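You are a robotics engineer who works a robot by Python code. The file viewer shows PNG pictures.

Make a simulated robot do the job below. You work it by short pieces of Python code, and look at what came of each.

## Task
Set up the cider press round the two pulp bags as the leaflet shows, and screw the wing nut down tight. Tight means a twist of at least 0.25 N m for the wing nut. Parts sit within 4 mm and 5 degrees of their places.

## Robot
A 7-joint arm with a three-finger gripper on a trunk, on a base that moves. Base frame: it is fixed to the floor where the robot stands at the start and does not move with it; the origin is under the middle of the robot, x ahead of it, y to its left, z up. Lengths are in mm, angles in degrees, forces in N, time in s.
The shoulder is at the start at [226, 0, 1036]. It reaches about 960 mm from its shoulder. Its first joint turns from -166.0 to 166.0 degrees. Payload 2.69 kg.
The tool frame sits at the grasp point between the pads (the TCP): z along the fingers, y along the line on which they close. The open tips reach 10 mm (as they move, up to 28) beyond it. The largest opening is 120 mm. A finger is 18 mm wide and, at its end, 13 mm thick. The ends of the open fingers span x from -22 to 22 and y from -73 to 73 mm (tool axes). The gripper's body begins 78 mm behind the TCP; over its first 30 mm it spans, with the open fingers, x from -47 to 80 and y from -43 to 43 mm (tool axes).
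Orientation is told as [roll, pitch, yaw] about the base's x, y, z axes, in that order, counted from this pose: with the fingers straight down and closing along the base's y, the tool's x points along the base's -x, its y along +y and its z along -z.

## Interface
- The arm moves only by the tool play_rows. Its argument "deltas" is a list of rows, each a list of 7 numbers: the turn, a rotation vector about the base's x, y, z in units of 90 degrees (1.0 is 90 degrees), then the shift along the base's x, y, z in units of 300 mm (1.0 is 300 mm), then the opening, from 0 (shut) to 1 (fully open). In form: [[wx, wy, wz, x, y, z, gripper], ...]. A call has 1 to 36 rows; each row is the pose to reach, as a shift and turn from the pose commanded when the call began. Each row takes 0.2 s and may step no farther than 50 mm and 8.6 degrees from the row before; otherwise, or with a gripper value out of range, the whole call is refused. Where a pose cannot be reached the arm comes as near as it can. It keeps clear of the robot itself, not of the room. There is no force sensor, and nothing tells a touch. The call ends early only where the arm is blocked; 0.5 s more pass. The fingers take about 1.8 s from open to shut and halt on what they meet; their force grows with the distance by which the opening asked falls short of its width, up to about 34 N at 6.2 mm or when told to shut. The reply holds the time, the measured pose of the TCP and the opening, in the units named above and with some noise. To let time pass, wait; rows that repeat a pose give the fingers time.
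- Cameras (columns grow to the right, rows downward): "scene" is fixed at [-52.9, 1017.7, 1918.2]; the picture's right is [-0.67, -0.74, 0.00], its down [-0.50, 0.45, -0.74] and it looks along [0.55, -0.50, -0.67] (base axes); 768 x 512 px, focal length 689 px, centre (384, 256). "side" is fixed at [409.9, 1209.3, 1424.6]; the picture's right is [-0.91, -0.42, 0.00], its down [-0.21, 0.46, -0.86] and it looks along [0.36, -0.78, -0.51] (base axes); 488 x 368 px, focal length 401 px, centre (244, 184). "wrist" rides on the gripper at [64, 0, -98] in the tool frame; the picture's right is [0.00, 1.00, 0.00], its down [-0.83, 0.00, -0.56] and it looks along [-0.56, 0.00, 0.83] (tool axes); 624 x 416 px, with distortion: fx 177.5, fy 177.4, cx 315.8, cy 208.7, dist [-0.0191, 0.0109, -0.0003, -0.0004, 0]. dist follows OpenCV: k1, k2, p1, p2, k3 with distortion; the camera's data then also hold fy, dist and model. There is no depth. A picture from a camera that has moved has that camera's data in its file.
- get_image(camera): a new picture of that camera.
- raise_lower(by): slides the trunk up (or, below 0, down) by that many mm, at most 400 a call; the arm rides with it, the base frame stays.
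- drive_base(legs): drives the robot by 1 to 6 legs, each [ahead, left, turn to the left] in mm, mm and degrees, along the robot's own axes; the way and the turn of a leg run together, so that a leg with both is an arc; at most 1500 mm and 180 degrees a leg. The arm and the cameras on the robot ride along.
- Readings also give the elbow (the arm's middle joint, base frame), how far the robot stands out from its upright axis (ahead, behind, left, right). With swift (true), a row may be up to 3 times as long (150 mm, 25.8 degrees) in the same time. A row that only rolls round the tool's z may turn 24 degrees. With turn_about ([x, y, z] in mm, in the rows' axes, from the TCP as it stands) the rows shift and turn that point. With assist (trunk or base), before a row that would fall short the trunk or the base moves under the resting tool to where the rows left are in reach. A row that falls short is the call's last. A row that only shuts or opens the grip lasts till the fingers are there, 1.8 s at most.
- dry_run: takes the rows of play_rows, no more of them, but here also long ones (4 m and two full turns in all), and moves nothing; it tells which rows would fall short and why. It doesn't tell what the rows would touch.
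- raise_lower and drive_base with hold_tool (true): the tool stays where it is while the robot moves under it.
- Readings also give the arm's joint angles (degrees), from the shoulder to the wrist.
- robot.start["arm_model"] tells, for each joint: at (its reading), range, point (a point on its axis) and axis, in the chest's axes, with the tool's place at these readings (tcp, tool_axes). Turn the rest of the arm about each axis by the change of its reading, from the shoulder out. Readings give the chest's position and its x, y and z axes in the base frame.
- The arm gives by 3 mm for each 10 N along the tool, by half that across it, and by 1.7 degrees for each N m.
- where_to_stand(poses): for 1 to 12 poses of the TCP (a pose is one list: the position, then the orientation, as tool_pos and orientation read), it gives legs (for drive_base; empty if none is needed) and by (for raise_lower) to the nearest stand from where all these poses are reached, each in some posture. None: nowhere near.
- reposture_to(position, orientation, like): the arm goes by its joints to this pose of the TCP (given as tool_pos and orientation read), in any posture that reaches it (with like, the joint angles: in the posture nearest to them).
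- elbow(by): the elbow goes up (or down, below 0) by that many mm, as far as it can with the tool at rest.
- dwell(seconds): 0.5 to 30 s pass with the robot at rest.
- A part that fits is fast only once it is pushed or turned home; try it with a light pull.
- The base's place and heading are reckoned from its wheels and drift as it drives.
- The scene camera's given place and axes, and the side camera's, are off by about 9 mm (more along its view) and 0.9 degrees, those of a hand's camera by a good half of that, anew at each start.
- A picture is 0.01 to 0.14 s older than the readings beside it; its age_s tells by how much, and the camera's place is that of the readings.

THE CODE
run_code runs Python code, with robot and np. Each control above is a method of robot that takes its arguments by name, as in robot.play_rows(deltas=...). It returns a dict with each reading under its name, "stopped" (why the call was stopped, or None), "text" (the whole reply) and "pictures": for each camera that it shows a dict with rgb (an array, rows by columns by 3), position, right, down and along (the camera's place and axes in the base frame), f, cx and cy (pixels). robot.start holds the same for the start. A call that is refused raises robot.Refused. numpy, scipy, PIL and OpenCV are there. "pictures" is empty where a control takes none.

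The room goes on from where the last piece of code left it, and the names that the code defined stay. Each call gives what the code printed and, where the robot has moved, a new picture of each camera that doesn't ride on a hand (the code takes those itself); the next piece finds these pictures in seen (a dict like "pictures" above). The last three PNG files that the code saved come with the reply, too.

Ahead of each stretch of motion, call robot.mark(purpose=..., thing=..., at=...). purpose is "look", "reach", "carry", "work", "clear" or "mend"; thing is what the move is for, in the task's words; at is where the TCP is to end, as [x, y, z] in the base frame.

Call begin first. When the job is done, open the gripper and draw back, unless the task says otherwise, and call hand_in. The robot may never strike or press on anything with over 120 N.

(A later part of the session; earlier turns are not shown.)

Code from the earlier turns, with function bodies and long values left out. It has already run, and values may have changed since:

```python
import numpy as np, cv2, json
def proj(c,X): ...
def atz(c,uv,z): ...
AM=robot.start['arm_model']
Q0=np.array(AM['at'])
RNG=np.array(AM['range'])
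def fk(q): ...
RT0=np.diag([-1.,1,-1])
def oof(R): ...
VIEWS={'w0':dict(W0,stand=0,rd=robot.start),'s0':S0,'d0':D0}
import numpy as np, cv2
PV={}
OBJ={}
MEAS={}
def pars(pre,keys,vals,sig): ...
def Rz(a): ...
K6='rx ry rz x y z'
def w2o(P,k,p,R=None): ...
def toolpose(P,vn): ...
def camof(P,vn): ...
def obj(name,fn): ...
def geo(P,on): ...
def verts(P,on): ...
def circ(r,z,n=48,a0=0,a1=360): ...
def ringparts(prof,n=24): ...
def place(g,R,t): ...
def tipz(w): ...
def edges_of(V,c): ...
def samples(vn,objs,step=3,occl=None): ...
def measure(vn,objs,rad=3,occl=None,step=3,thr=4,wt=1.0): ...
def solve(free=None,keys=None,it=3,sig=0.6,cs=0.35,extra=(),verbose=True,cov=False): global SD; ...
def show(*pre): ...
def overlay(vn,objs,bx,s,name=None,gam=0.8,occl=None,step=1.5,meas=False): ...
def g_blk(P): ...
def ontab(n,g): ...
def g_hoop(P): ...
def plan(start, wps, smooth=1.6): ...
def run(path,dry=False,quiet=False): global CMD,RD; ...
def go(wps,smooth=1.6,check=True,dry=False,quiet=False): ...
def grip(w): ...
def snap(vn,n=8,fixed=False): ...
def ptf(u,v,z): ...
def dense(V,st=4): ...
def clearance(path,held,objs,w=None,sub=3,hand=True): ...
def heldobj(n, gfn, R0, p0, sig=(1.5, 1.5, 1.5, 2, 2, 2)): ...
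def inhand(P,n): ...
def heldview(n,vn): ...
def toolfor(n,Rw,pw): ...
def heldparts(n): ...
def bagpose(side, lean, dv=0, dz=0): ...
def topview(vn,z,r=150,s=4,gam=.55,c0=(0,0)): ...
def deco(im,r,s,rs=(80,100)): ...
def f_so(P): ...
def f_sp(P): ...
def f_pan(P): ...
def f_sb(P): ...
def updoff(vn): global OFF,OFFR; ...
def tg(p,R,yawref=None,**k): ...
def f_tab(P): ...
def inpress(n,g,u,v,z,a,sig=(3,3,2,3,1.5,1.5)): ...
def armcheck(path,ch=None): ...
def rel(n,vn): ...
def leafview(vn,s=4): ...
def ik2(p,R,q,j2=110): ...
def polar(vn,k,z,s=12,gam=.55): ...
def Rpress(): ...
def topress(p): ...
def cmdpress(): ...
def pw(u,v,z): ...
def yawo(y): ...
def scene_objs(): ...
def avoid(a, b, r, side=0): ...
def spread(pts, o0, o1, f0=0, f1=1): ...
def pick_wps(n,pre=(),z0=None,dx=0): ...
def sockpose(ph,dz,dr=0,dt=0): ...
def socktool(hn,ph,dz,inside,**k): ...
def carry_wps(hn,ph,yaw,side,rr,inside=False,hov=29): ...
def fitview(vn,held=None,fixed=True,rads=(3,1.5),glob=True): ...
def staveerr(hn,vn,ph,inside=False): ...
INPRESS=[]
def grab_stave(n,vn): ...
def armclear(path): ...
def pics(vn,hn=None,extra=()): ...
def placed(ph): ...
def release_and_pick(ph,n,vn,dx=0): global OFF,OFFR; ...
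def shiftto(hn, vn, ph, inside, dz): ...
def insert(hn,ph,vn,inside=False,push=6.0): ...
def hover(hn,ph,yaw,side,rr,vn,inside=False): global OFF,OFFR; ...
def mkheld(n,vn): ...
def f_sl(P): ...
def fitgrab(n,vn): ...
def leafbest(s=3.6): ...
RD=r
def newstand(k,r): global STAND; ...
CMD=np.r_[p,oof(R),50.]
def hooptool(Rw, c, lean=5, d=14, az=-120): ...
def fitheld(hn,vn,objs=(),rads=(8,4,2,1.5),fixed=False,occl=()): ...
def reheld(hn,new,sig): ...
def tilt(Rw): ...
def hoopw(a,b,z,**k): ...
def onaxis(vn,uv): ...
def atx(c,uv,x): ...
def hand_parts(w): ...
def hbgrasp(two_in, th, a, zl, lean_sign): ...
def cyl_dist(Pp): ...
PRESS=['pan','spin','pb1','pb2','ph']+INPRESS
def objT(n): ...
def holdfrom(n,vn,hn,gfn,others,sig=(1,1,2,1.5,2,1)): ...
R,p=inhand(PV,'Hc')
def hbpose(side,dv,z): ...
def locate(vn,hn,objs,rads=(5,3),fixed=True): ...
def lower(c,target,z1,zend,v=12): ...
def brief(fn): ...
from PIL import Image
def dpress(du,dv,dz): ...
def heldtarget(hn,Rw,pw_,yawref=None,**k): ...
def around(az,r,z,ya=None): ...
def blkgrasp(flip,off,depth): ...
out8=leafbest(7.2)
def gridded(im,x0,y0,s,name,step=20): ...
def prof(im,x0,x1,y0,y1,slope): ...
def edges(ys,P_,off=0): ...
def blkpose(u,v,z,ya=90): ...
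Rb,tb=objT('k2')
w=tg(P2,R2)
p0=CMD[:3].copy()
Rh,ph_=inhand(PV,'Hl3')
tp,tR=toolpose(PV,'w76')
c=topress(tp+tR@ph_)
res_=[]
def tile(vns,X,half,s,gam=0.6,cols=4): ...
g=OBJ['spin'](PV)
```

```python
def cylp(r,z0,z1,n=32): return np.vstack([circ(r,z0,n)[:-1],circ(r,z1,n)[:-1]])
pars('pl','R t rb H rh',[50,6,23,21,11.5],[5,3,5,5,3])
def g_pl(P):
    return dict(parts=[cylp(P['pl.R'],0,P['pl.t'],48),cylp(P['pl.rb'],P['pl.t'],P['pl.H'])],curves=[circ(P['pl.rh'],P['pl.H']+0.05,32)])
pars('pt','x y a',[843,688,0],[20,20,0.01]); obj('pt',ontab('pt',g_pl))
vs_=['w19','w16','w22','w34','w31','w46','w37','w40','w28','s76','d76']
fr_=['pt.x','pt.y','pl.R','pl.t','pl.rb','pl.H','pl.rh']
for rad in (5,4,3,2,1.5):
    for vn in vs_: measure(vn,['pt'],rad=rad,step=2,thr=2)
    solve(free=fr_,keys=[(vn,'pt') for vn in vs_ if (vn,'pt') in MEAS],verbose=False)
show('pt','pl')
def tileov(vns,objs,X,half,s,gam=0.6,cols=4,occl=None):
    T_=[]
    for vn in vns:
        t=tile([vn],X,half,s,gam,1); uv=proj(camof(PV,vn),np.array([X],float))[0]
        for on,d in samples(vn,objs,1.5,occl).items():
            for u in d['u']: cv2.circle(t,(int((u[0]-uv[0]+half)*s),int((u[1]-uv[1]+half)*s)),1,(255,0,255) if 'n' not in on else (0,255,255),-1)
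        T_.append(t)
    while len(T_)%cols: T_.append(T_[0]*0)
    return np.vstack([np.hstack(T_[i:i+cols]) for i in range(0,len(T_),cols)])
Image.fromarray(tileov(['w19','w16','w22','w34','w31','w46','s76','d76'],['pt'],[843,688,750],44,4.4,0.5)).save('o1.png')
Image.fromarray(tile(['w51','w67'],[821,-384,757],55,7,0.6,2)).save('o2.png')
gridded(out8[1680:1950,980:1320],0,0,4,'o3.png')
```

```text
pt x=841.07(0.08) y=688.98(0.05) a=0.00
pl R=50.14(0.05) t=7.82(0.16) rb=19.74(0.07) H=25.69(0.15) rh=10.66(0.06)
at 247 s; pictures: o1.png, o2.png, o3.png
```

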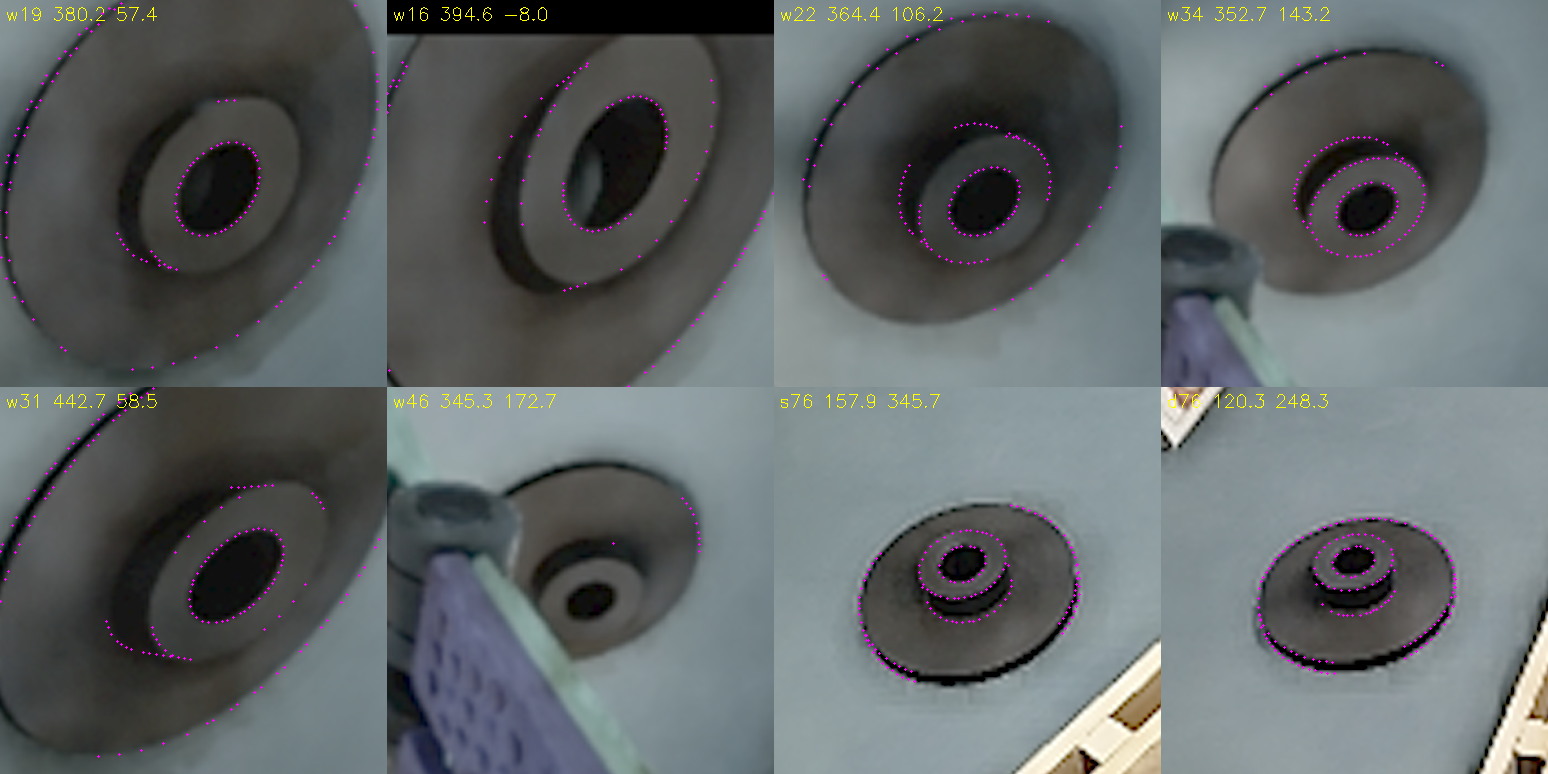

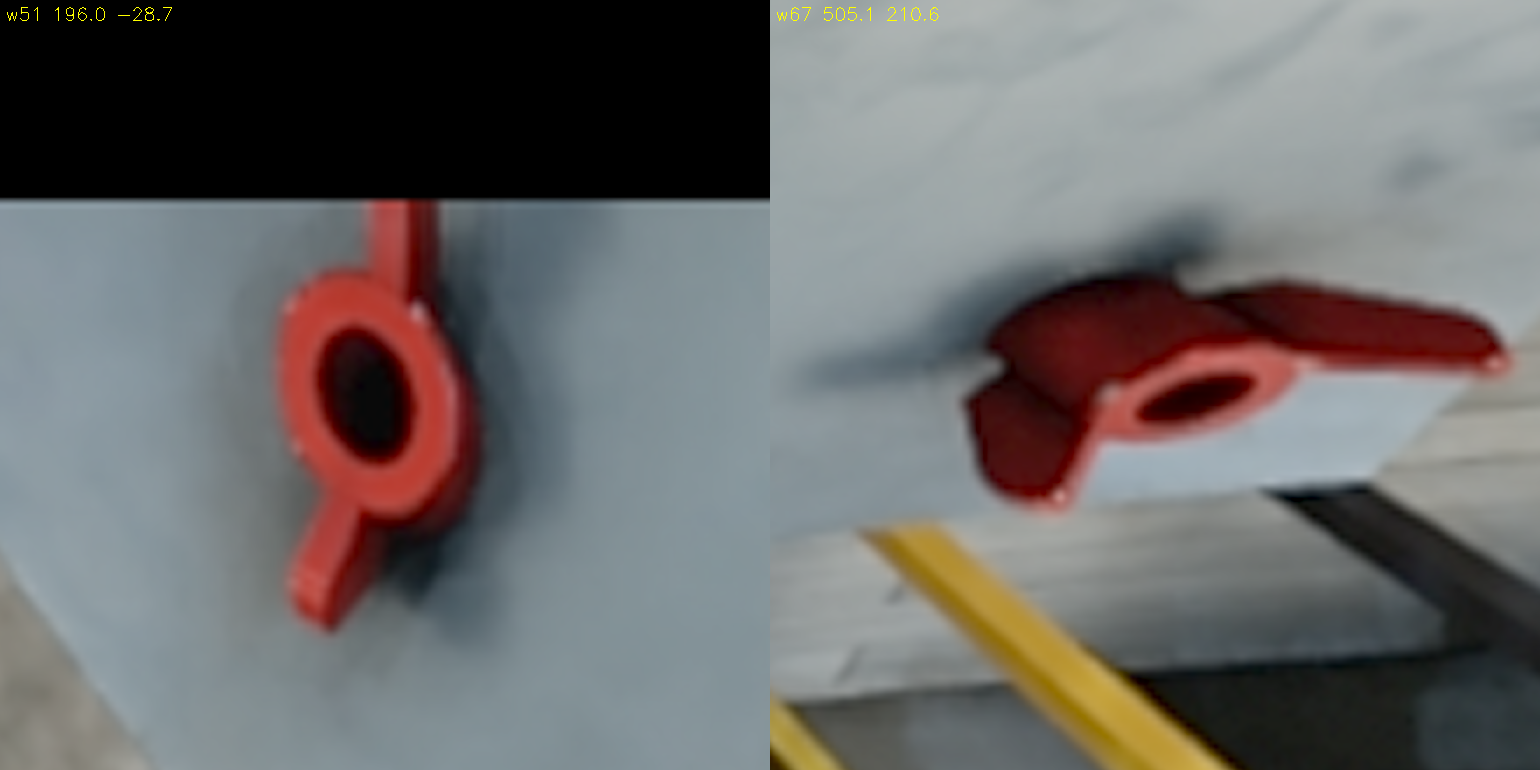

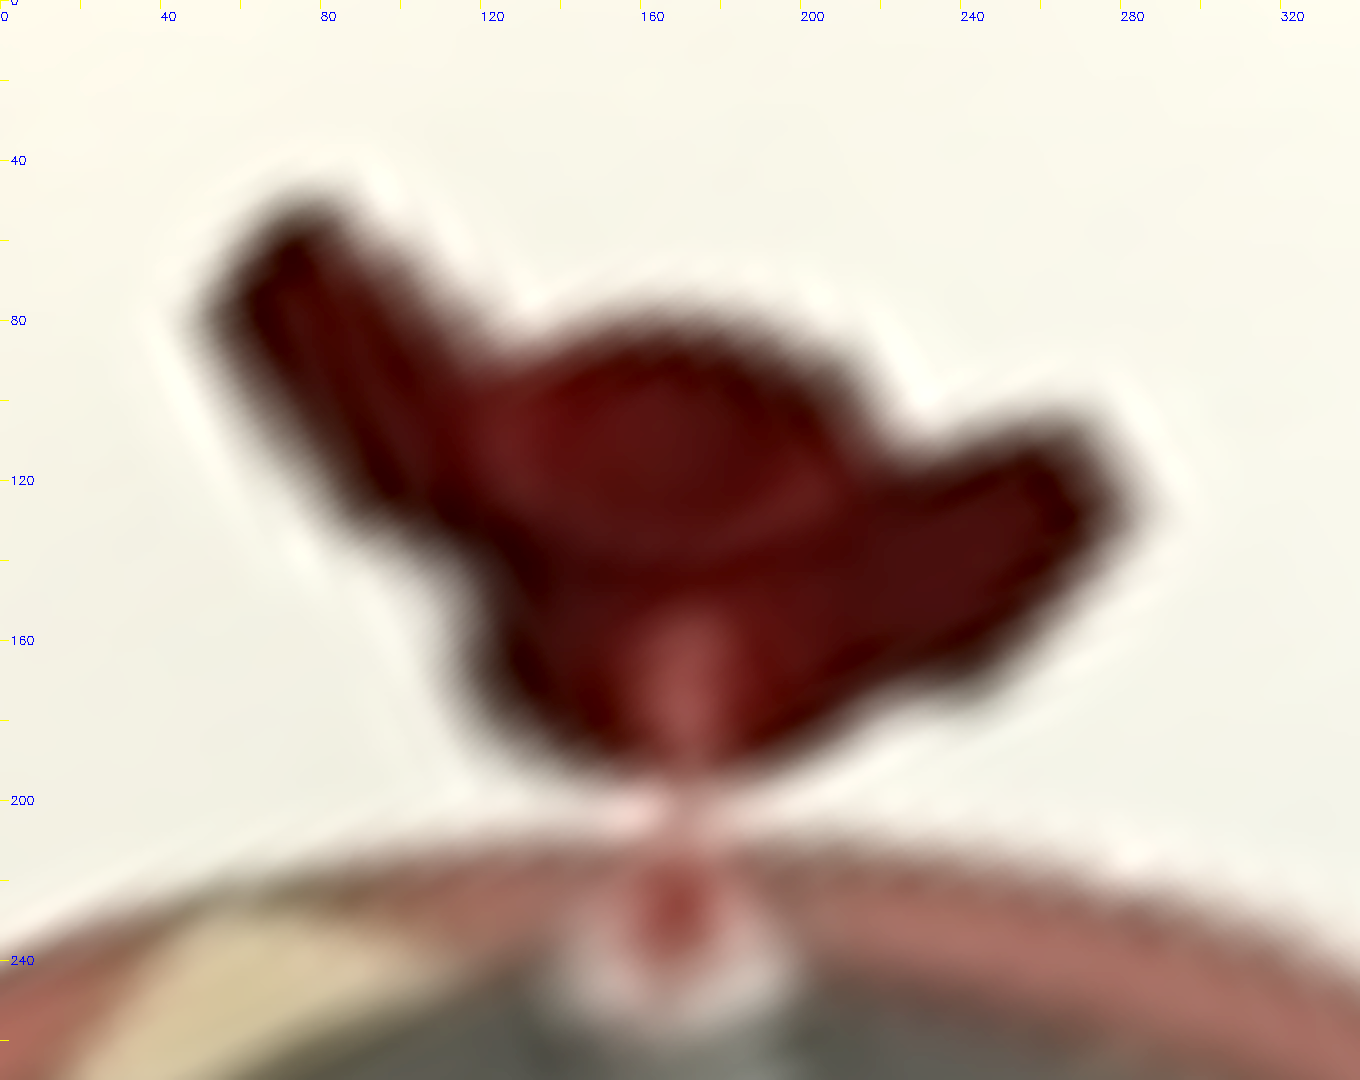

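```python
for vn,uv in [('w51',(241,57)),('w67',(545.8,281.6)),('w67',(608.7,262)),('w1',(254.9+(668-384)/8,50.8+85/8)),('w1',(254.9+(445-384)/8,50.8+280/8))]:
    print(vn,[atz(camof(PV,vn),np.array(uv,float),z).round(1) for z in (765,775)])
pars('nu','R H rh tw r1 z0 r2 z2 r3 z3 z4',[18,24,10,8,27,10,44,28,39,37,24],[4,5,2,3,6,6,6,6,6,6,4])
def g_nu(P):
    q={k:P['nu.'+k] for k in 'R H rh tw r1 z0 r2 z2 r3 z3 z4'.split()}
    prof=[(q['R']-1.5,q['z0']),(q['r1'],q['z0']+1),(q['r2'],q['z2']),(q['r3'],q['z3']),(q['R']-1.5,q['z4'])]
    W=[np.array([[s*r,y,z] for r,z in prof for y in (-q['tw']/2,q['tw']/2)]) for s in (1,-1)]
    return dict(parts=[cylp(q['R'],0,q['H'],24)]+W,curves=[circ(q['rh'],q['H']+0.05,24)])
pars('nt','x y a',[821,-384,-50],[20,20,60]); obj('nt',ontab('nt',g_nu))
Image.fromarray(tileov(['w51','w1','w67','w2','w74','s76'],['nt'],[821,-384,757],42,6,0.6,3)).save('o2.png')
```

```text
w51 [array([ 847.5, -414.3,  765. ]), array([ 849.6, -411.6,  775. ])]
w67 [array([ 789.5, -373.7,  765. ]), array([ 805.8, -353.9,  775. ])]
w67 [array([ 839. , -425.3,  765. ]), array([ 852.6, -402.6,  775. ])]
w1 [array([ 796.2, -362.6,  765. ]), array([ 797. , -361.3,  775. ])]
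w1 [array([ 845.8, -414. ,  765. ]), array([ 845.5, -411.5,  775. ])]
at 247 s; pictures: o2.png
```

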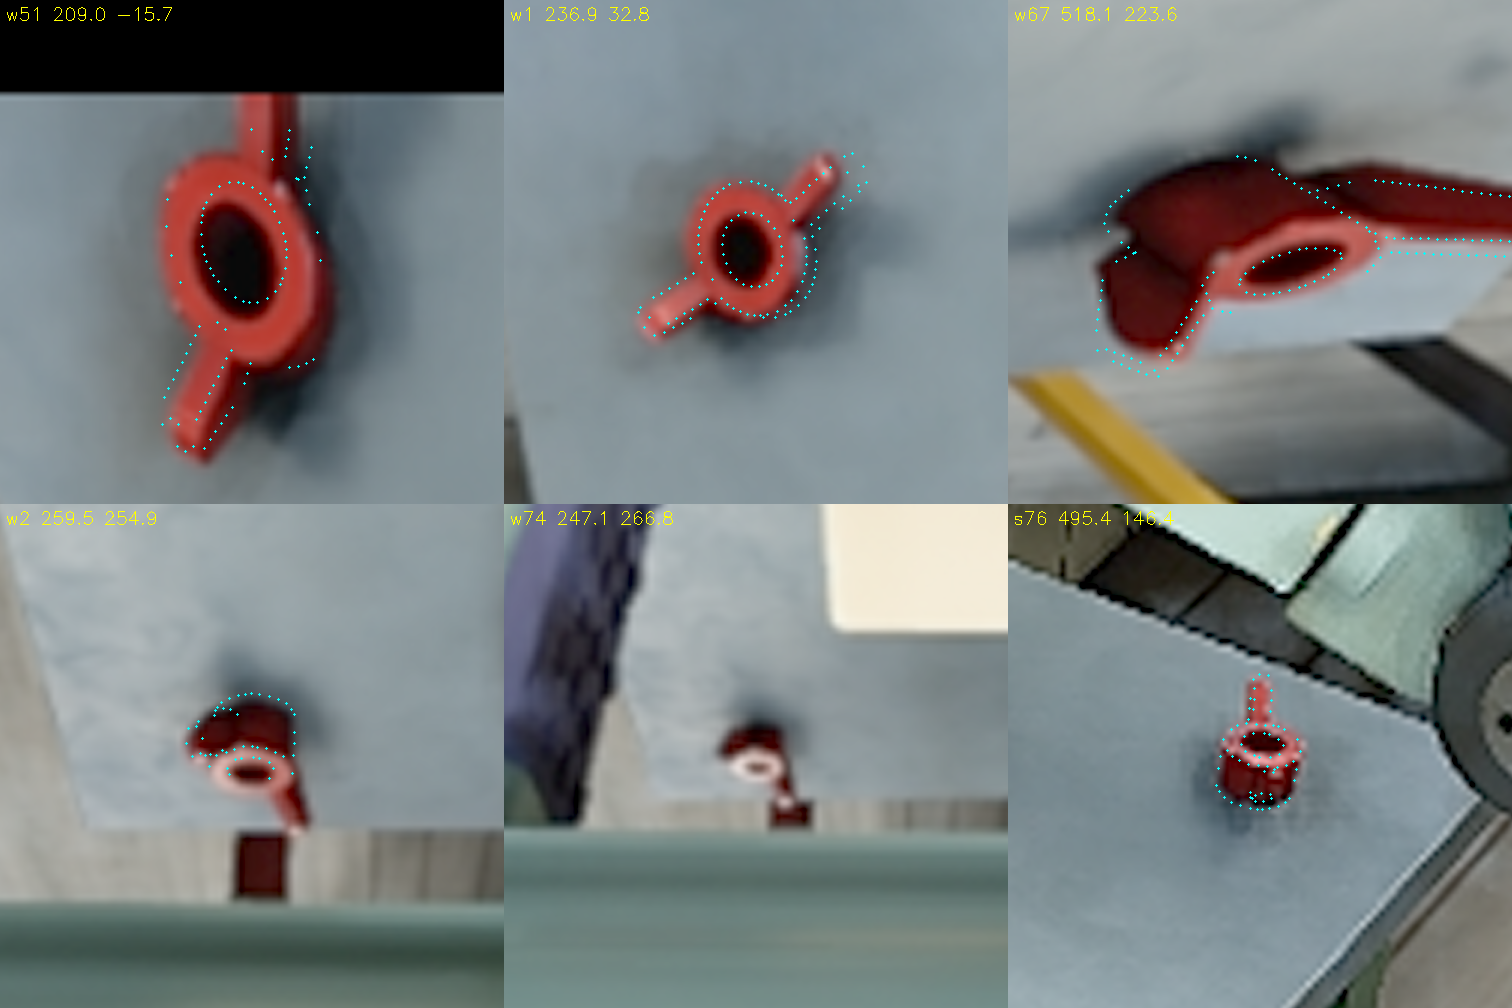

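```python
vs_=['w51','w1','w67','w2','s76']
fr_=['nt.x','nt.y','nt.a']+['nu.'+k for k in 'R H rh tw r1 z0 r2 z2 r3 z3 z4'.split()]+[v+'.'+k for v in ['w51','w1','w67','w2'] for k in ('rx','ry','rz')]
PV['nt.a']=-46
for rad in (3,3,2,1.5,1.5):
    for vn in vs_: measure(vn,['nt'],rad=rad,step=1.5,thr=3)
    solve(free=fr_,keys=[(vn,'nt') for vn in vs_ if (vn,'nt') in MEAS],verbose=False)
show('nt','nu')
Image.fromarray(tileov(['w51','w1','w67','w2','w74','s76'],['nt'],[821,-384,757],42,6,0.6,3)).save('o2.png')
# spindle close-ups
for vn in ['w54','w55','w56','w64','w69','w75','w76','w53']:
    c_=camof(PV,vn); X=ptf(0,0,1040); print(vn,np.linalg.norm(X-c_['position']).round(),proj(c_,np.array([X,ptf(0,0,1053.7),ptf(0,0,1000)])).round())
```

```text
nt x=822.23(0.30) y=-387.28(0.38) a=-45.24(0.27)
nu R=17.74(0.13) H=23.07(0.30) rh=10.09(0.10) tw=7.11(0.24) r1=28.73(0.54) z0=6.12(0.45) r2=41.26(0.35) z2=25.64(0.71) r3=36.59(0.41) z3=35.46(0.49) z4=22.90(0.42)
w54 155.0 [[458. 210.]
 [475. 222.]
 [424. 184.]]
w55 140.0 [[492. 235.]
 [518. 254.]
 [443. 198.]]
w56 137.0 [[498. 234.]
 [527. 254.]
 [447. 197.]]
w64 146.0 [[385. 220.]
 [389. 235.]
 [374. 186.]]
w69 143.0 [[272. 241.]
 [268. 255.]
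 [281. 212.]]
w75 128.0 [[364. 284.]
 [370. 306.]
 [353. 241.]]
w76 128.0 [[368. 288.]
 [374. 310.]
 [356. 244.]]
w53 624.0 [[-436.  471.]
 [-339.  428.]
 [-986.  717.]]
at 247 s; pictures: o2.png
```

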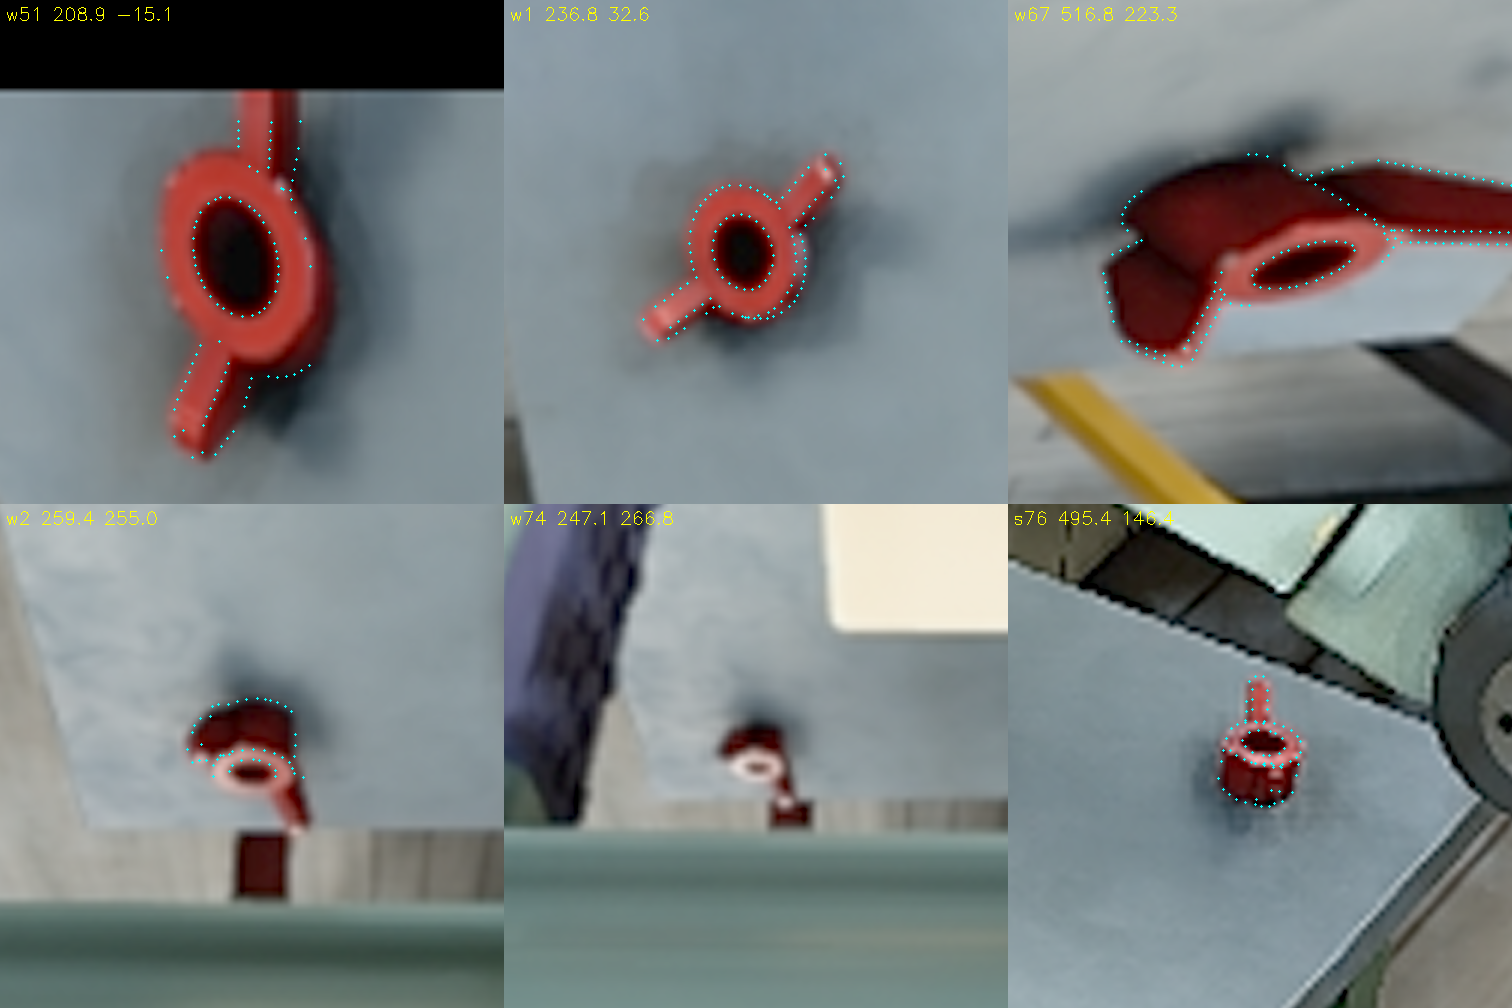

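```python
def sideview(vn,s=8,z0=985,z1=1070,hw=22):
    c_=camof(PV,vn); cp=topress(c_['position']); az=np.arctan2(cp[1],cp[0])
    e=np.array([-np.sin(az),np.cos(az)])  # to the right as seen from the camera
    n=np.array([np.cos(az),np.sin(az)])
    xs=np.arange(-hw,hw,1/s); zs=np.arange(z1,z0,-1/s); X,Z=np.meshgrid(xs,zs)
    D=np.sqrt(np.clip(100-X**2,0,None))
    U=X*e[0]+D*n[0]; V=X*e[1]+D*n[1]
    Rp_=Rpress(); W=np.c_[U.ravel(),V.ravel(),Z.ravel()]@Rp_.T+np.array([PV['pr.x'],PV['pr.y'],0])
    uv=proj(c_,W).astype(np.float32)-.5
    t=cv2.remap(VIEWS[vn]['rgb'],uv[:,0].reshape(X.shape),uv[:,1].reshape(X.shape),cv2.INTER_CUBIC)
    t=np.ascontiguousarray(t)
    for z in range(z0+5,z1,5):
        y=int((z1-z)*s); cv2.line(t,(0,y),(12,y),(255,255,0),1); cv2.putText(t,str(z),(14,y+4),0,0.4,(255,255,0),1)
    cv2.putText(t,vn+' el %.0f'%np.degrees(np.arctan2(cp[2]-1040,np.hypot(cp[0],cp[1]))),(80,20),0,0.6,(255,255,0),1)
    return t
Image.fromarray(np.hstack([sideview(v) for v in ['w54','w55','w56','w76']])).save('o1.png')
res_=[]
for vn in VIEWS:
    if vn[0]!='w': continue
    c_=camof(PV,vn); X=np.array([ptf(0,0,1045)]); dd_=(X[0]-c_['position'])
    if dd_@c_['along']<0.45*np.linalg.norm(dd_): continue
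    uv=proj(c_,X)[0]
    if 20<uv[0]<604 and 20<uv[1]<320: res_.append((round(np.linalg.norm(dd_)),vn,uv.round().tolist(),round(dd_[2])))
print(sorted(res_)[:25])
```

```text
[(114, 'w70', [267.0, 285.0], -60), (114, 'w71', [267.0, 290.0], -58), (116, 'w8', [582.0, 317.0], -12), (119, 'w21a', [127.0, 265.0], -51), (120, 'w45c', [533.0, 294.0], -41), (120, 'w48', [138.0, 263.0], -54), (121, 'w20', [145.0, 262.0], -56), (121, 'w36a', [132.0, 269.0], -53), (121, 'w45', [543.0, 302.0], -39), (121, 'w49a', [134.0, 267.0], -53), (122, 'w17', [147.0, 252.0], -60), (122, 'w23', [139.0, 258.0], -57), (122, 'w35', [139.0, 257.0], -59), (122, 'w45b', [529.0, 283.0], -46), (123, 'w18a', [131.0, 261.0], -55), (124, 'w26', [143.0, 260.0], -57), (124, 'w29', [139.0, 266.0], -55), (124, 'w32', [148.0, 259.0], -59), (125, 'w13', [139.0, 259.0], -58), (125, 'w75', [366.0, 292.0], -63), (125, 'w76', [370.0, 296.0], -61), (127, 'w44', [498.0, 259.0], -59), (128, 'w38', [501.0, 266.0], -56), (130, 'w41', [493.0, 254.0], -62), (135, 'w56', [508.0, 241.0], -58)]
at 247 s; pictures: o1.png
```

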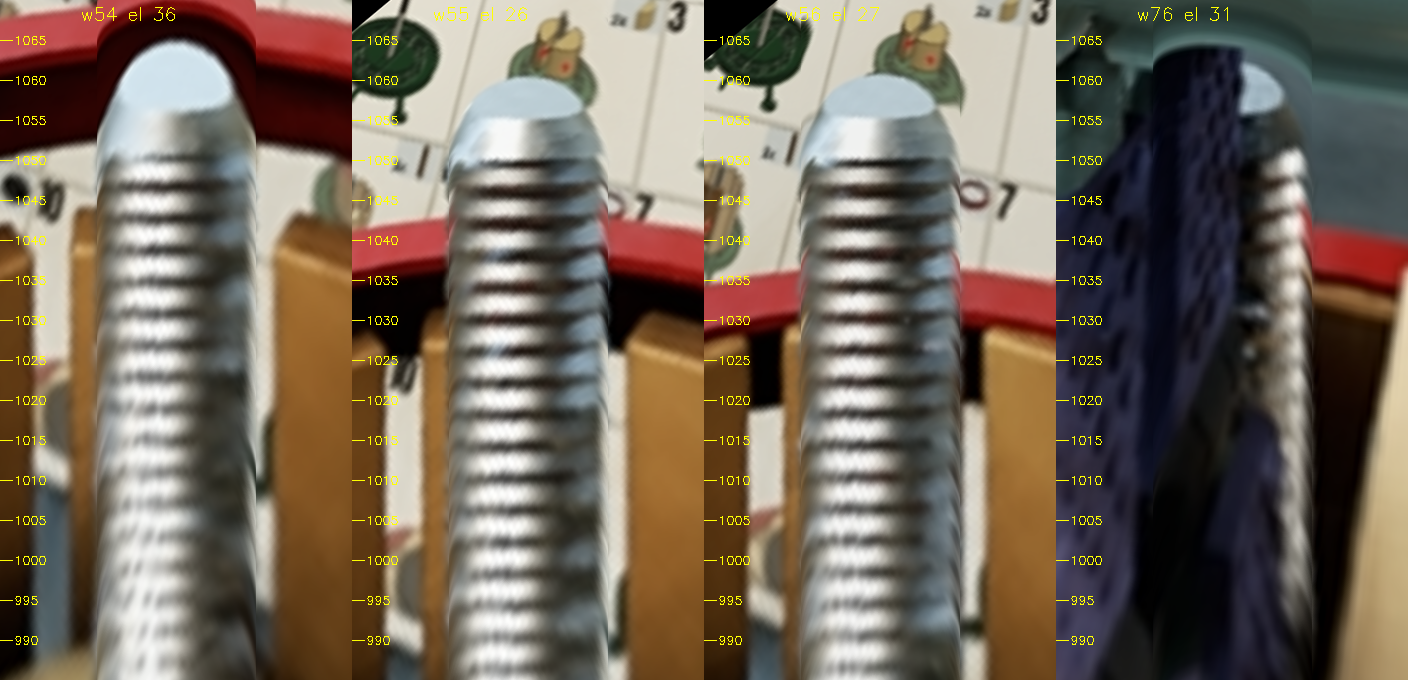

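```python
print(json.dumps(AM,default=lambda x:np.round(x,3).tolist())[:1800])
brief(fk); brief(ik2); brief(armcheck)
print(RD['text'])
print(RNG, Q0)
```

```text
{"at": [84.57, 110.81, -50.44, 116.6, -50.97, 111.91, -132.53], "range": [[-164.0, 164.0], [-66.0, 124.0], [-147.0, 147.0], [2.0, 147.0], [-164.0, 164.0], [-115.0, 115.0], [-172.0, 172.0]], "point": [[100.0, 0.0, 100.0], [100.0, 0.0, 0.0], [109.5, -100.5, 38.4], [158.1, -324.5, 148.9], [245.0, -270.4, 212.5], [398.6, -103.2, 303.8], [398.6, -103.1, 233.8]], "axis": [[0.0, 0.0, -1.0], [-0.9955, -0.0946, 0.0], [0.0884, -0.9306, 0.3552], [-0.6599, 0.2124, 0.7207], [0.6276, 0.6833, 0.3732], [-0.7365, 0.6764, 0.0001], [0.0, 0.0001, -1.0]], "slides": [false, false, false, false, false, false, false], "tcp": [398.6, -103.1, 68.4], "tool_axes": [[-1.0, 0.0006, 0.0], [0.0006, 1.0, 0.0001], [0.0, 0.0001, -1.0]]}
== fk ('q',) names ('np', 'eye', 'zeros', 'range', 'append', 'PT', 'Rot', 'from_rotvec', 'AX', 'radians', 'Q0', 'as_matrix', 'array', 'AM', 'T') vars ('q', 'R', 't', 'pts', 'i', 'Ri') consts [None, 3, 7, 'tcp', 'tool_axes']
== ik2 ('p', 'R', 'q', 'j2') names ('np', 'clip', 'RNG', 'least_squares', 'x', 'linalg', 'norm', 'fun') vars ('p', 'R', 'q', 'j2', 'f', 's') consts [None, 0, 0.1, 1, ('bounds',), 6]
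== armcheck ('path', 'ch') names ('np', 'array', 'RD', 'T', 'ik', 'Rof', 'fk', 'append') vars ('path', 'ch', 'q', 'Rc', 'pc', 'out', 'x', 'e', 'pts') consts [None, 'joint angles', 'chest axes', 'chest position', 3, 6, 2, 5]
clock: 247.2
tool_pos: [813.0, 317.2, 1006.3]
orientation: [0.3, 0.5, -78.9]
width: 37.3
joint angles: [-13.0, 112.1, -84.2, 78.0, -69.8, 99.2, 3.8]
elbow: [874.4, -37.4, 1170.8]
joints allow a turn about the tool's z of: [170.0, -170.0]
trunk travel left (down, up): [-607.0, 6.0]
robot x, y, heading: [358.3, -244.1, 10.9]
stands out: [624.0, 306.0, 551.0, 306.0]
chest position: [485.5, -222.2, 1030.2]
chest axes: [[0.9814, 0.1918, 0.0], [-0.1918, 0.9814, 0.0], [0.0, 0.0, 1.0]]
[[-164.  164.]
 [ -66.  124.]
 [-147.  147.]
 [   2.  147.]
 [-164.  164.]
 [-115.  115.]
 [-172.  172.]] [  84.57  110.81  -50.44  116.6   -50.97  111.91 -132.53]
at 247 s; pictures: none, as the robot has not moved
```

```python
from scipy.optimize import least_squares
from scipy.spatial.transform import Rotation as Rot
o_=fk(np.array(RD['joint angles'])); print([np.shape(x) for x in o_], o_[0], o_[1])
def fkp(q):
    o_=fk(q); a,b=o_[0],o_[1]
    return (a,b) if np.ndim(a)==1 else (b,a)
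def best(d,z,chz=1036):
    # vertical tool at horizontal distance d ahead of the shoulder; largest joint margin
    tgt_=np.array([100+d,0,z-chz])
    bestv=None
    for j3 in (-20,-45,-70):
        q=np.array([20,115,j3,80,-30,100,0.])
        def f(x):
            q=np.r_[x[:6],0]; p,R=fkp(q)
            return np.r_[(p-tgt_),300*R[:2,2],0.5*max(0,x[1]-116),0.5*max(0,x[5]-100),0.001*(x[2]-j3)]
        s=least_squares(f,q[:6],bounds=(RNG[:6,0],RNG[:6,1]))
        if bestv is None or s.cost<bestv[0]: bestv=(s.cost,s.x.round(0),np.linalg.norm(s.fun[:5]).round(1))
    return bestv
for d in (380,420,460,500,540,580,620):
    print(d,[ (z,)+best(d,z)[1:] for z in (1100,1130)])
```

```text
[(3,), (3, 3), (7, 3)] [426.45 465.46 -23.3 ] [[-0.    1.    0.01]
 [ 1.    0.    0.01]
 [ 0.01  0.01 -1.  ]]
380 [(1100, array([ 65., 120., -62., 107., -52., 104.]), np.float64(0.2)), (1130, array([ 65., 122., -61., 103., -51., 107.]), np.float64(0.4))]
420 [(1100, array([ 60., 120., -67., 100., -55., 104.]), np.float64(0.3)), (1130, array([ 59., 122., -65.,  96., -54., 107.]), np.float64(0.4))]
460 [(1100, array([ 55., 120., -71.,  93., -58., 105.]), np.float64(0.3)), (1130, array([ 54., 122., -70.,  88., -56., 107.]), np.float64(0.5))]
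500 [(1100, array([ 49., 120., -76.,  84., -60., 105.]), np.float64(0.3)), (1130, array([ 48., 123., -76.,  80., -59., 108.]), np.float64(0.5))]
540 [(1100, array([ 43., 121., -81.,  74., -62., 105.]), np.float64(0.3)), (1130, array([ 41., 123., -81.,  69., -61., 108.]), np.float64(0.5))]
580 [(1100, array([ 36., 121., -88.,  62., -63., 106.]), np.float64(0.4)), (1130, array([ 33., 123., -89.,  57., -62., 108.]), np.float64(0.6))]
620 [(1100, array([ 26., 121., -97.,  47., -62., 106.]), np.float64(0.4)), (1130, array([  22.,  124., -101.,   39.,  -59.,  109.]), np.float64(0.6))]
at 247 s; pictures: none, as the robot has not moved
```

```python
p0=CMD[:3].copy()
wps=[dict(p=p0+dpress(0,0.3,14),v=14),dict(p=p0+dpress(0,1,36),v=16),dict(p=p0+dpress(0,40,52),g=44,v=25)]
path=plan(CMD,wps)
cl=clearance(path,[],PRESS); print(len(path),cl)
assert cl[('hand','r2')][0]>0.8 and cl[('hand','spin')][0]>2.5
t_=run(path,dry=True); print(t_); assert 'every row' in t_
robot.mark(purpose='clear',thing='second block',at=[float(x) for x in path[-1][:3]])
run(path)
print(RD['elbow'],topress(np.array(RD['elbow'])))
snap('w77',fixed=True)
for rad in (4,2):
    measure('w77',['ph','spin','r1','r2'],rad=rad)
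    solve(free=['w77.'+k for k in K6],keys=[k for k in MEAS if k[0]=='w77'],verbose=False)
print(updoff('w77'))
overlay('w77',['r2','ph','spin','q1','q2','r1'],(180,100,540,330),4,name='o1.png')
```

```text
6 {('hand', 'ph'): (3.7, 0.3), ('hand', 'p180'): (16.1, 0.0), ('hand', 'p150'): (2.5, 0.0), ('hand', 'p120'): (12.4, 1.7), ('hand', 'q2'): (22.8, 0.0), ('hand', 'r2'): (2.0, 0.0), ('hand', 'spin'): (2.9, 0.0), ('hand', 'r1'): (9.6, 0.0), ('hand', 'p60'): (23.2, 0.0), ('hand', 'p90'): (21.3, 2.0)}
every row is in reach
t 249.2 cmd [ 806.6  354.3 1058.3    0.5    0.4  -78.8   44. ] err [-0.   2.8  1.1] [-0.12  0.36  0.1 ] w 44.2 q [-23.7, 115.2, -85.5, 60.7, -69.7, 105.3, -1.9] ch 1030.2
[830.6, 11.8, 1184.5] [ -63.68 -264.24 1184.5 ]
(array([0.87, 2.73, 1.08]), array([-0.09,  0.35,  0.21]))
at 249 s; pictures: scene, side, o1.png
```

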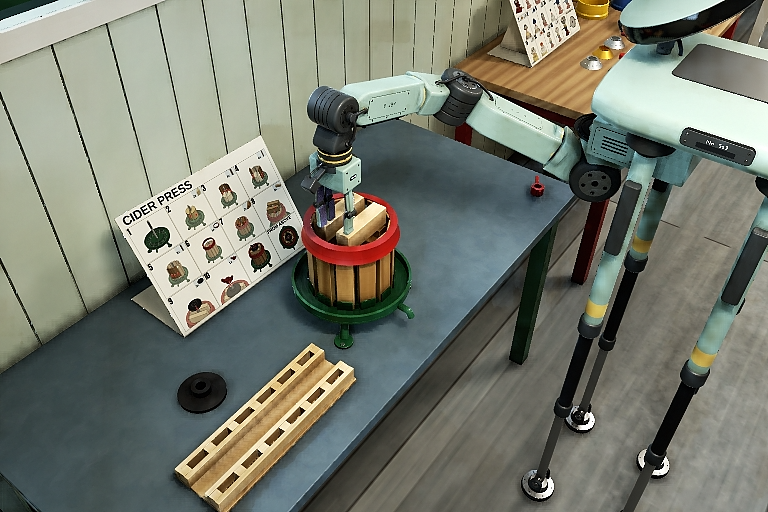

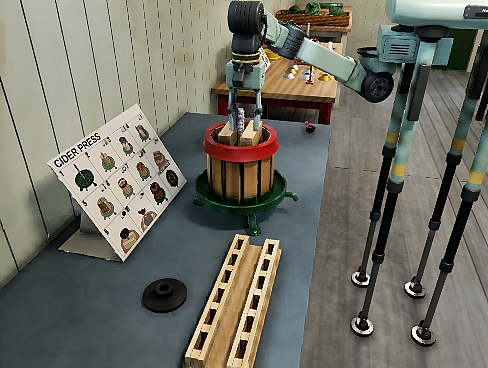

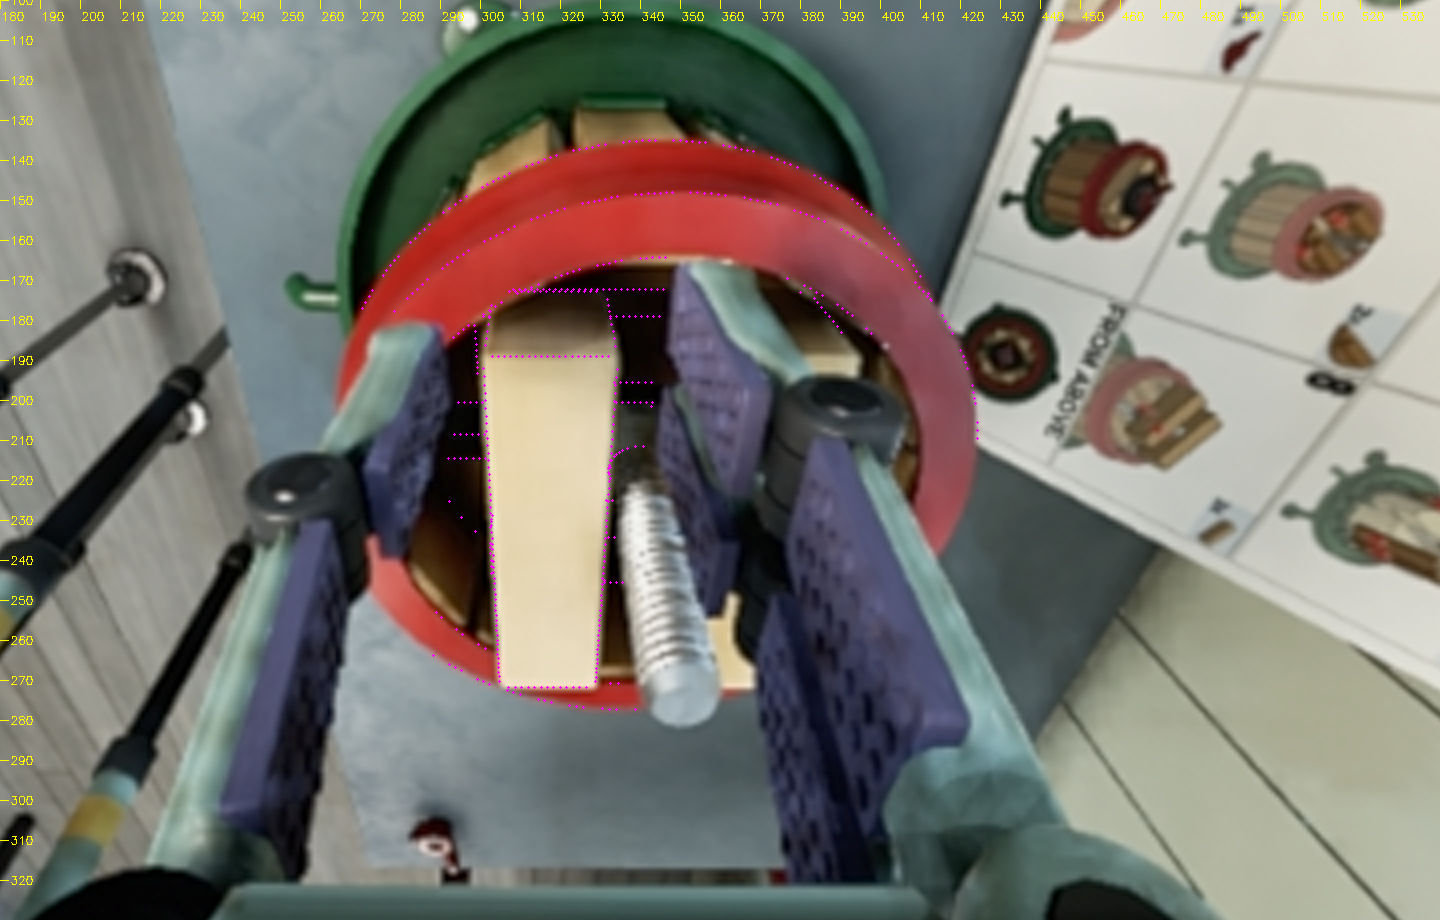

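```python
robot.mark(purpose='reach',thing='black plate',at=[851.0,692.0,777.0])
r=robot.drive_base(legs=[[0,365,0]])
print(r['text'])
RD=r; newstand(4,r)
CMD=np.r_[r['tool_pos'],r['orientation'],44.]
snap('w78',fixed=True)
print([k for k in PV if k.startswith('st4')]); show('st4')
overlay('w78',['pt','ph','spin','r1','r2'],(0,0,624,330),2.4,name='o1.png')
```

```text
clock: 252.7
tool_pos: [732.9, 717.6, 1059.8]
orientation: [0.2, 0.5, -78.5]
width: 44.3
joint angles: [-23.7, 115.2, -85.5, 60.7, -69.7, 105.3, -1.9]
elbow: [759.7, 371.0, 1185.9]
trunk travel left (down, up): [-607.0, 6.0]
robot x, y, heading: [290.1, 111.6, 11.0]
stands out: [606.0, 306.0, 593.0, 306.0]
chest position: [414.1, 136.7, 1030.6]
chest axes: [[0.9807, 0.1956, 0.0], [-0.1956, 0.9807, 0.0004], [0.0, -0.0004, 1.0]]
['st4.x', 'st4.y', 'st4.a']
st4 x=-10.53 y=-3.58 a=0.10
at 253 s; pictures: scene, side, o1.png
```

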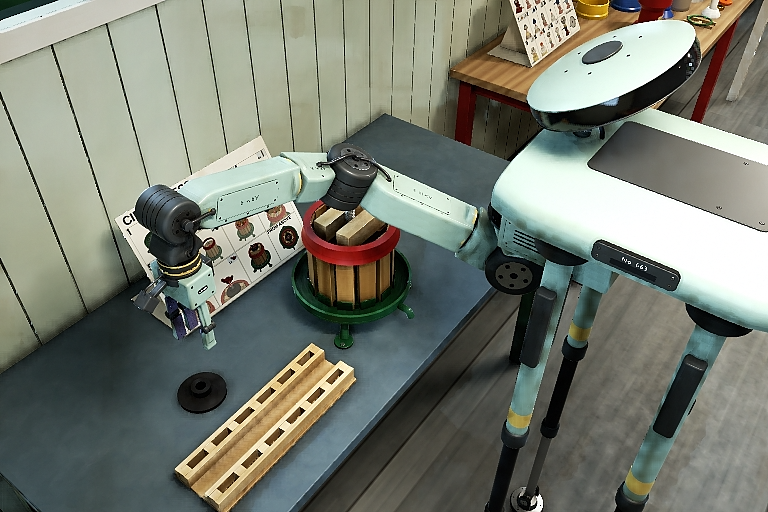

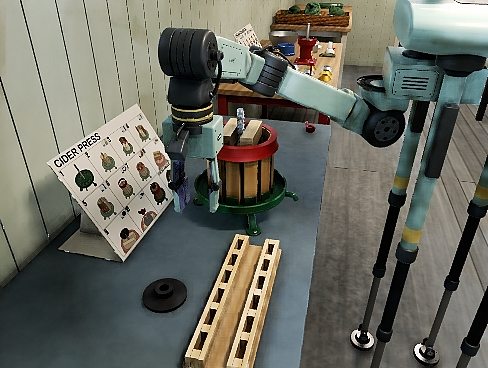

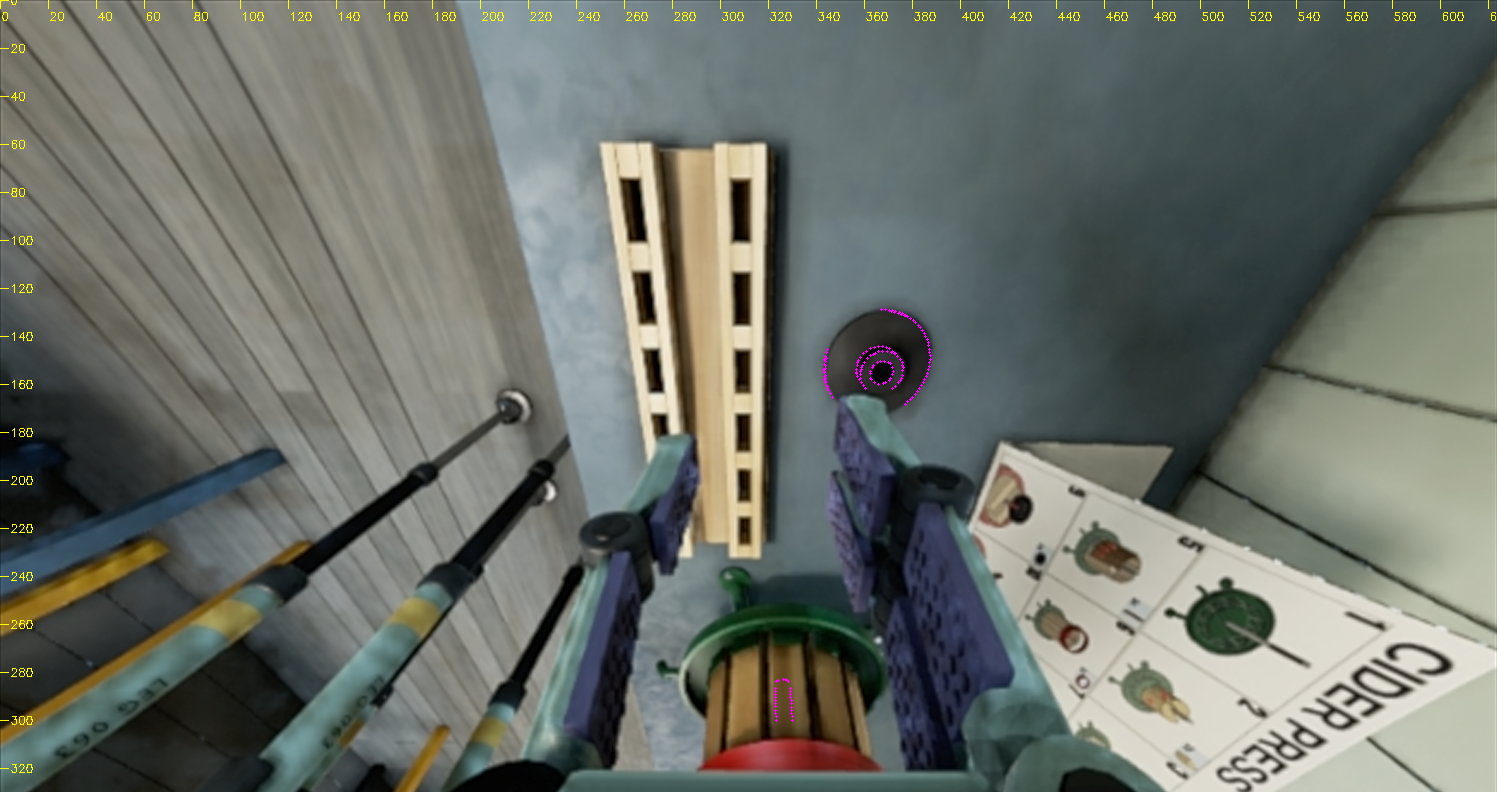

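```python
print([k for k in OBJ if '@' not in k])
ob_=[o for o in ['pt','rack','pan','lf','tab'] if o in OBJ]
for rad in (5,3,2):
    measure('w78',ob_,rad=rad,occl=['ph']+INPRESS)
    solve(free=['st4.x','st4.y','st4.a']+['w78.'+k for k in K6],keys=[k for k in MEAS if k[0]=='w78'],verbose=False)
show('st4','w78')
p,R=w2o(PV,4,*toolpose(PV,'w78')); CMD=np.r_[p,oof(R),44.]; OFF=np.zeros(3); OFFR=np.eye(3); VIEWS['w78']['cmd']=CMD.copy()
print(CMD,cmdpress())
overlay('w78',ob_,(200,20,624,330),3.4,name='o1.png',occl=['ph']+INPRESS)
Rb,tb=objT('pt')
def vtool(yaw_press): return Rpress()@Rz(yaw_press)@RT0
print(oof(vtool(-90)), tipz(39.5))
ZG=PV['pl.t']+2.8+tipz(39.5)
w=tg(tb+[0,0,ZG],vtool(-90)); print(w)
wps=[dict(p=w['p']+dpress(-15,3,130),o=w['o'],g=62),dict(p=w['p']+[0,0,55],o=w['o'],g=64,v=35)]
path=plan(CMD,wps); full=np.vstack([path,np.r_[w['p'],w['o'],55]])
print(len(path),clearance(full,[],['pt','lf','rack'])); print(run(full,dry=True)); print(armclear(full))
```

```text
['tab', 'k1', 'k2', 'hoop', 'bag1', 'bag2', 'rim', 'spin', 'rib', 'lf', 'f1', 'f2', 'f3', 'f4', 'f5', 'f6', 'b1', 'b2', 'b3', 'b4', 'b5', 'b6', 'rack', 'h1', 'h2', 'pan', 'so', 'sb', 'pb1', 'pb2', 'p330', 'p0', 'p30', 'p60', 'p300', 'p270', 'p240', 'p90', 'p210', 'p180', 'sl', 'p150', 'p120', 'ph', 'q1', 'q2', 'r1', 'r2', 'pt', 'nt']
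Traceback (most recent call last):
  File "code119", line 4, in <module>
    measure('w78',ob_,rad=rad,occl=['ph']+INPRESS)
    ~~~~~~~^^^^^^^^^^^^^^^^^^^^^^^^^^^^^^^^^^^^^^^
ValueError: need at least one array to concatenate
at 253 s; pictures: none, as the robot has not moved
```

```python
ob_=[]
for o in ['pt','rack','rim','lf','tab']:
    try: measure('w78',[o],rad=4,occl=['ph']+INPRESS); ob_.append(o)
    except Exception as e: print(o,e)
for rad in (5,3,2):
    measure('w78',ob_,rad=rad,occl=['ph']+INPRESS)
    solve(free=['st4.x','st4.y','st4.a']+['w78.'+k for k in K6],keys=[k for k in MEAS if k[0]=='w78'],verbose=False)
show('st4','w78')
p,R=w2o(PV,4,*toolpose(PV,'w78')); CMD=np.r_[p,oof(R),44.]; OFF=np.zeros(3); OFFR=np.eye(3); VIEWS['w78']['cmd']=CMD.copy()
print(CMD,cmdpress())
overlay('w78',ob_,(200,20,624,330),3.4,name='o1.png',occl=['ph']+INPRESS)
Rb,tb=objT('pt')
def vtool(yaw_press): return Rpress()@Rz(yaw_press)@RT0
print(oof(vtool(-90)), tipz(39.5))
ZG=PV['pl.t']+2.8+tipz(39.5)
w=tg(tb+[0,0,ZG],vtool(-90)); print(w)
wps=[dict(p=w['p']+dpress(-15,3,130),o=w['o'],g=62),dict(p=w['p']+[0,0,55],o=w['o'],g=64,v=35)]
path=plan(CMD,wps); full=np.vstack([path,np.r_[w['p'],w['o'],55]])
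print(len(path),clearance(full,[],['pt','lf','rack'])); print(run(full,dry=True)); print(armclear(full))
```

```text
rack need at least one array to concatenate
st4 x=-9.82(1.47) y=-4.51(1.35) a=0.19(0.13)
w78 rx=-0.07(0.05) ry=0.06(0.05) rz=-0.00(0.12) x=-0.02(0.60) y=-0.01(0.60) z=-0.29(0.30)
[ 733.62  717.56 1060.25    0.1     0.48  -78.38   44.  ] [ -32.68  446.22 1060.25]
[  0.    0.  -78.7] 27.93694603497913
{'p': array([852.86, 691.59, 777.77]), 'o': array([  0.  ,   0.  , -78.89])}
8 {('hand', 'pt'): (3.7, 9.0)}
every row is in reach
((-23, 8, [-15.0, 50.0, 1048.0]), [-12.0, 94.0, -98.0, 68.0, -84.0, 84.0, -10.0])
at 253 s; pictures: scene, side, o1.png
```

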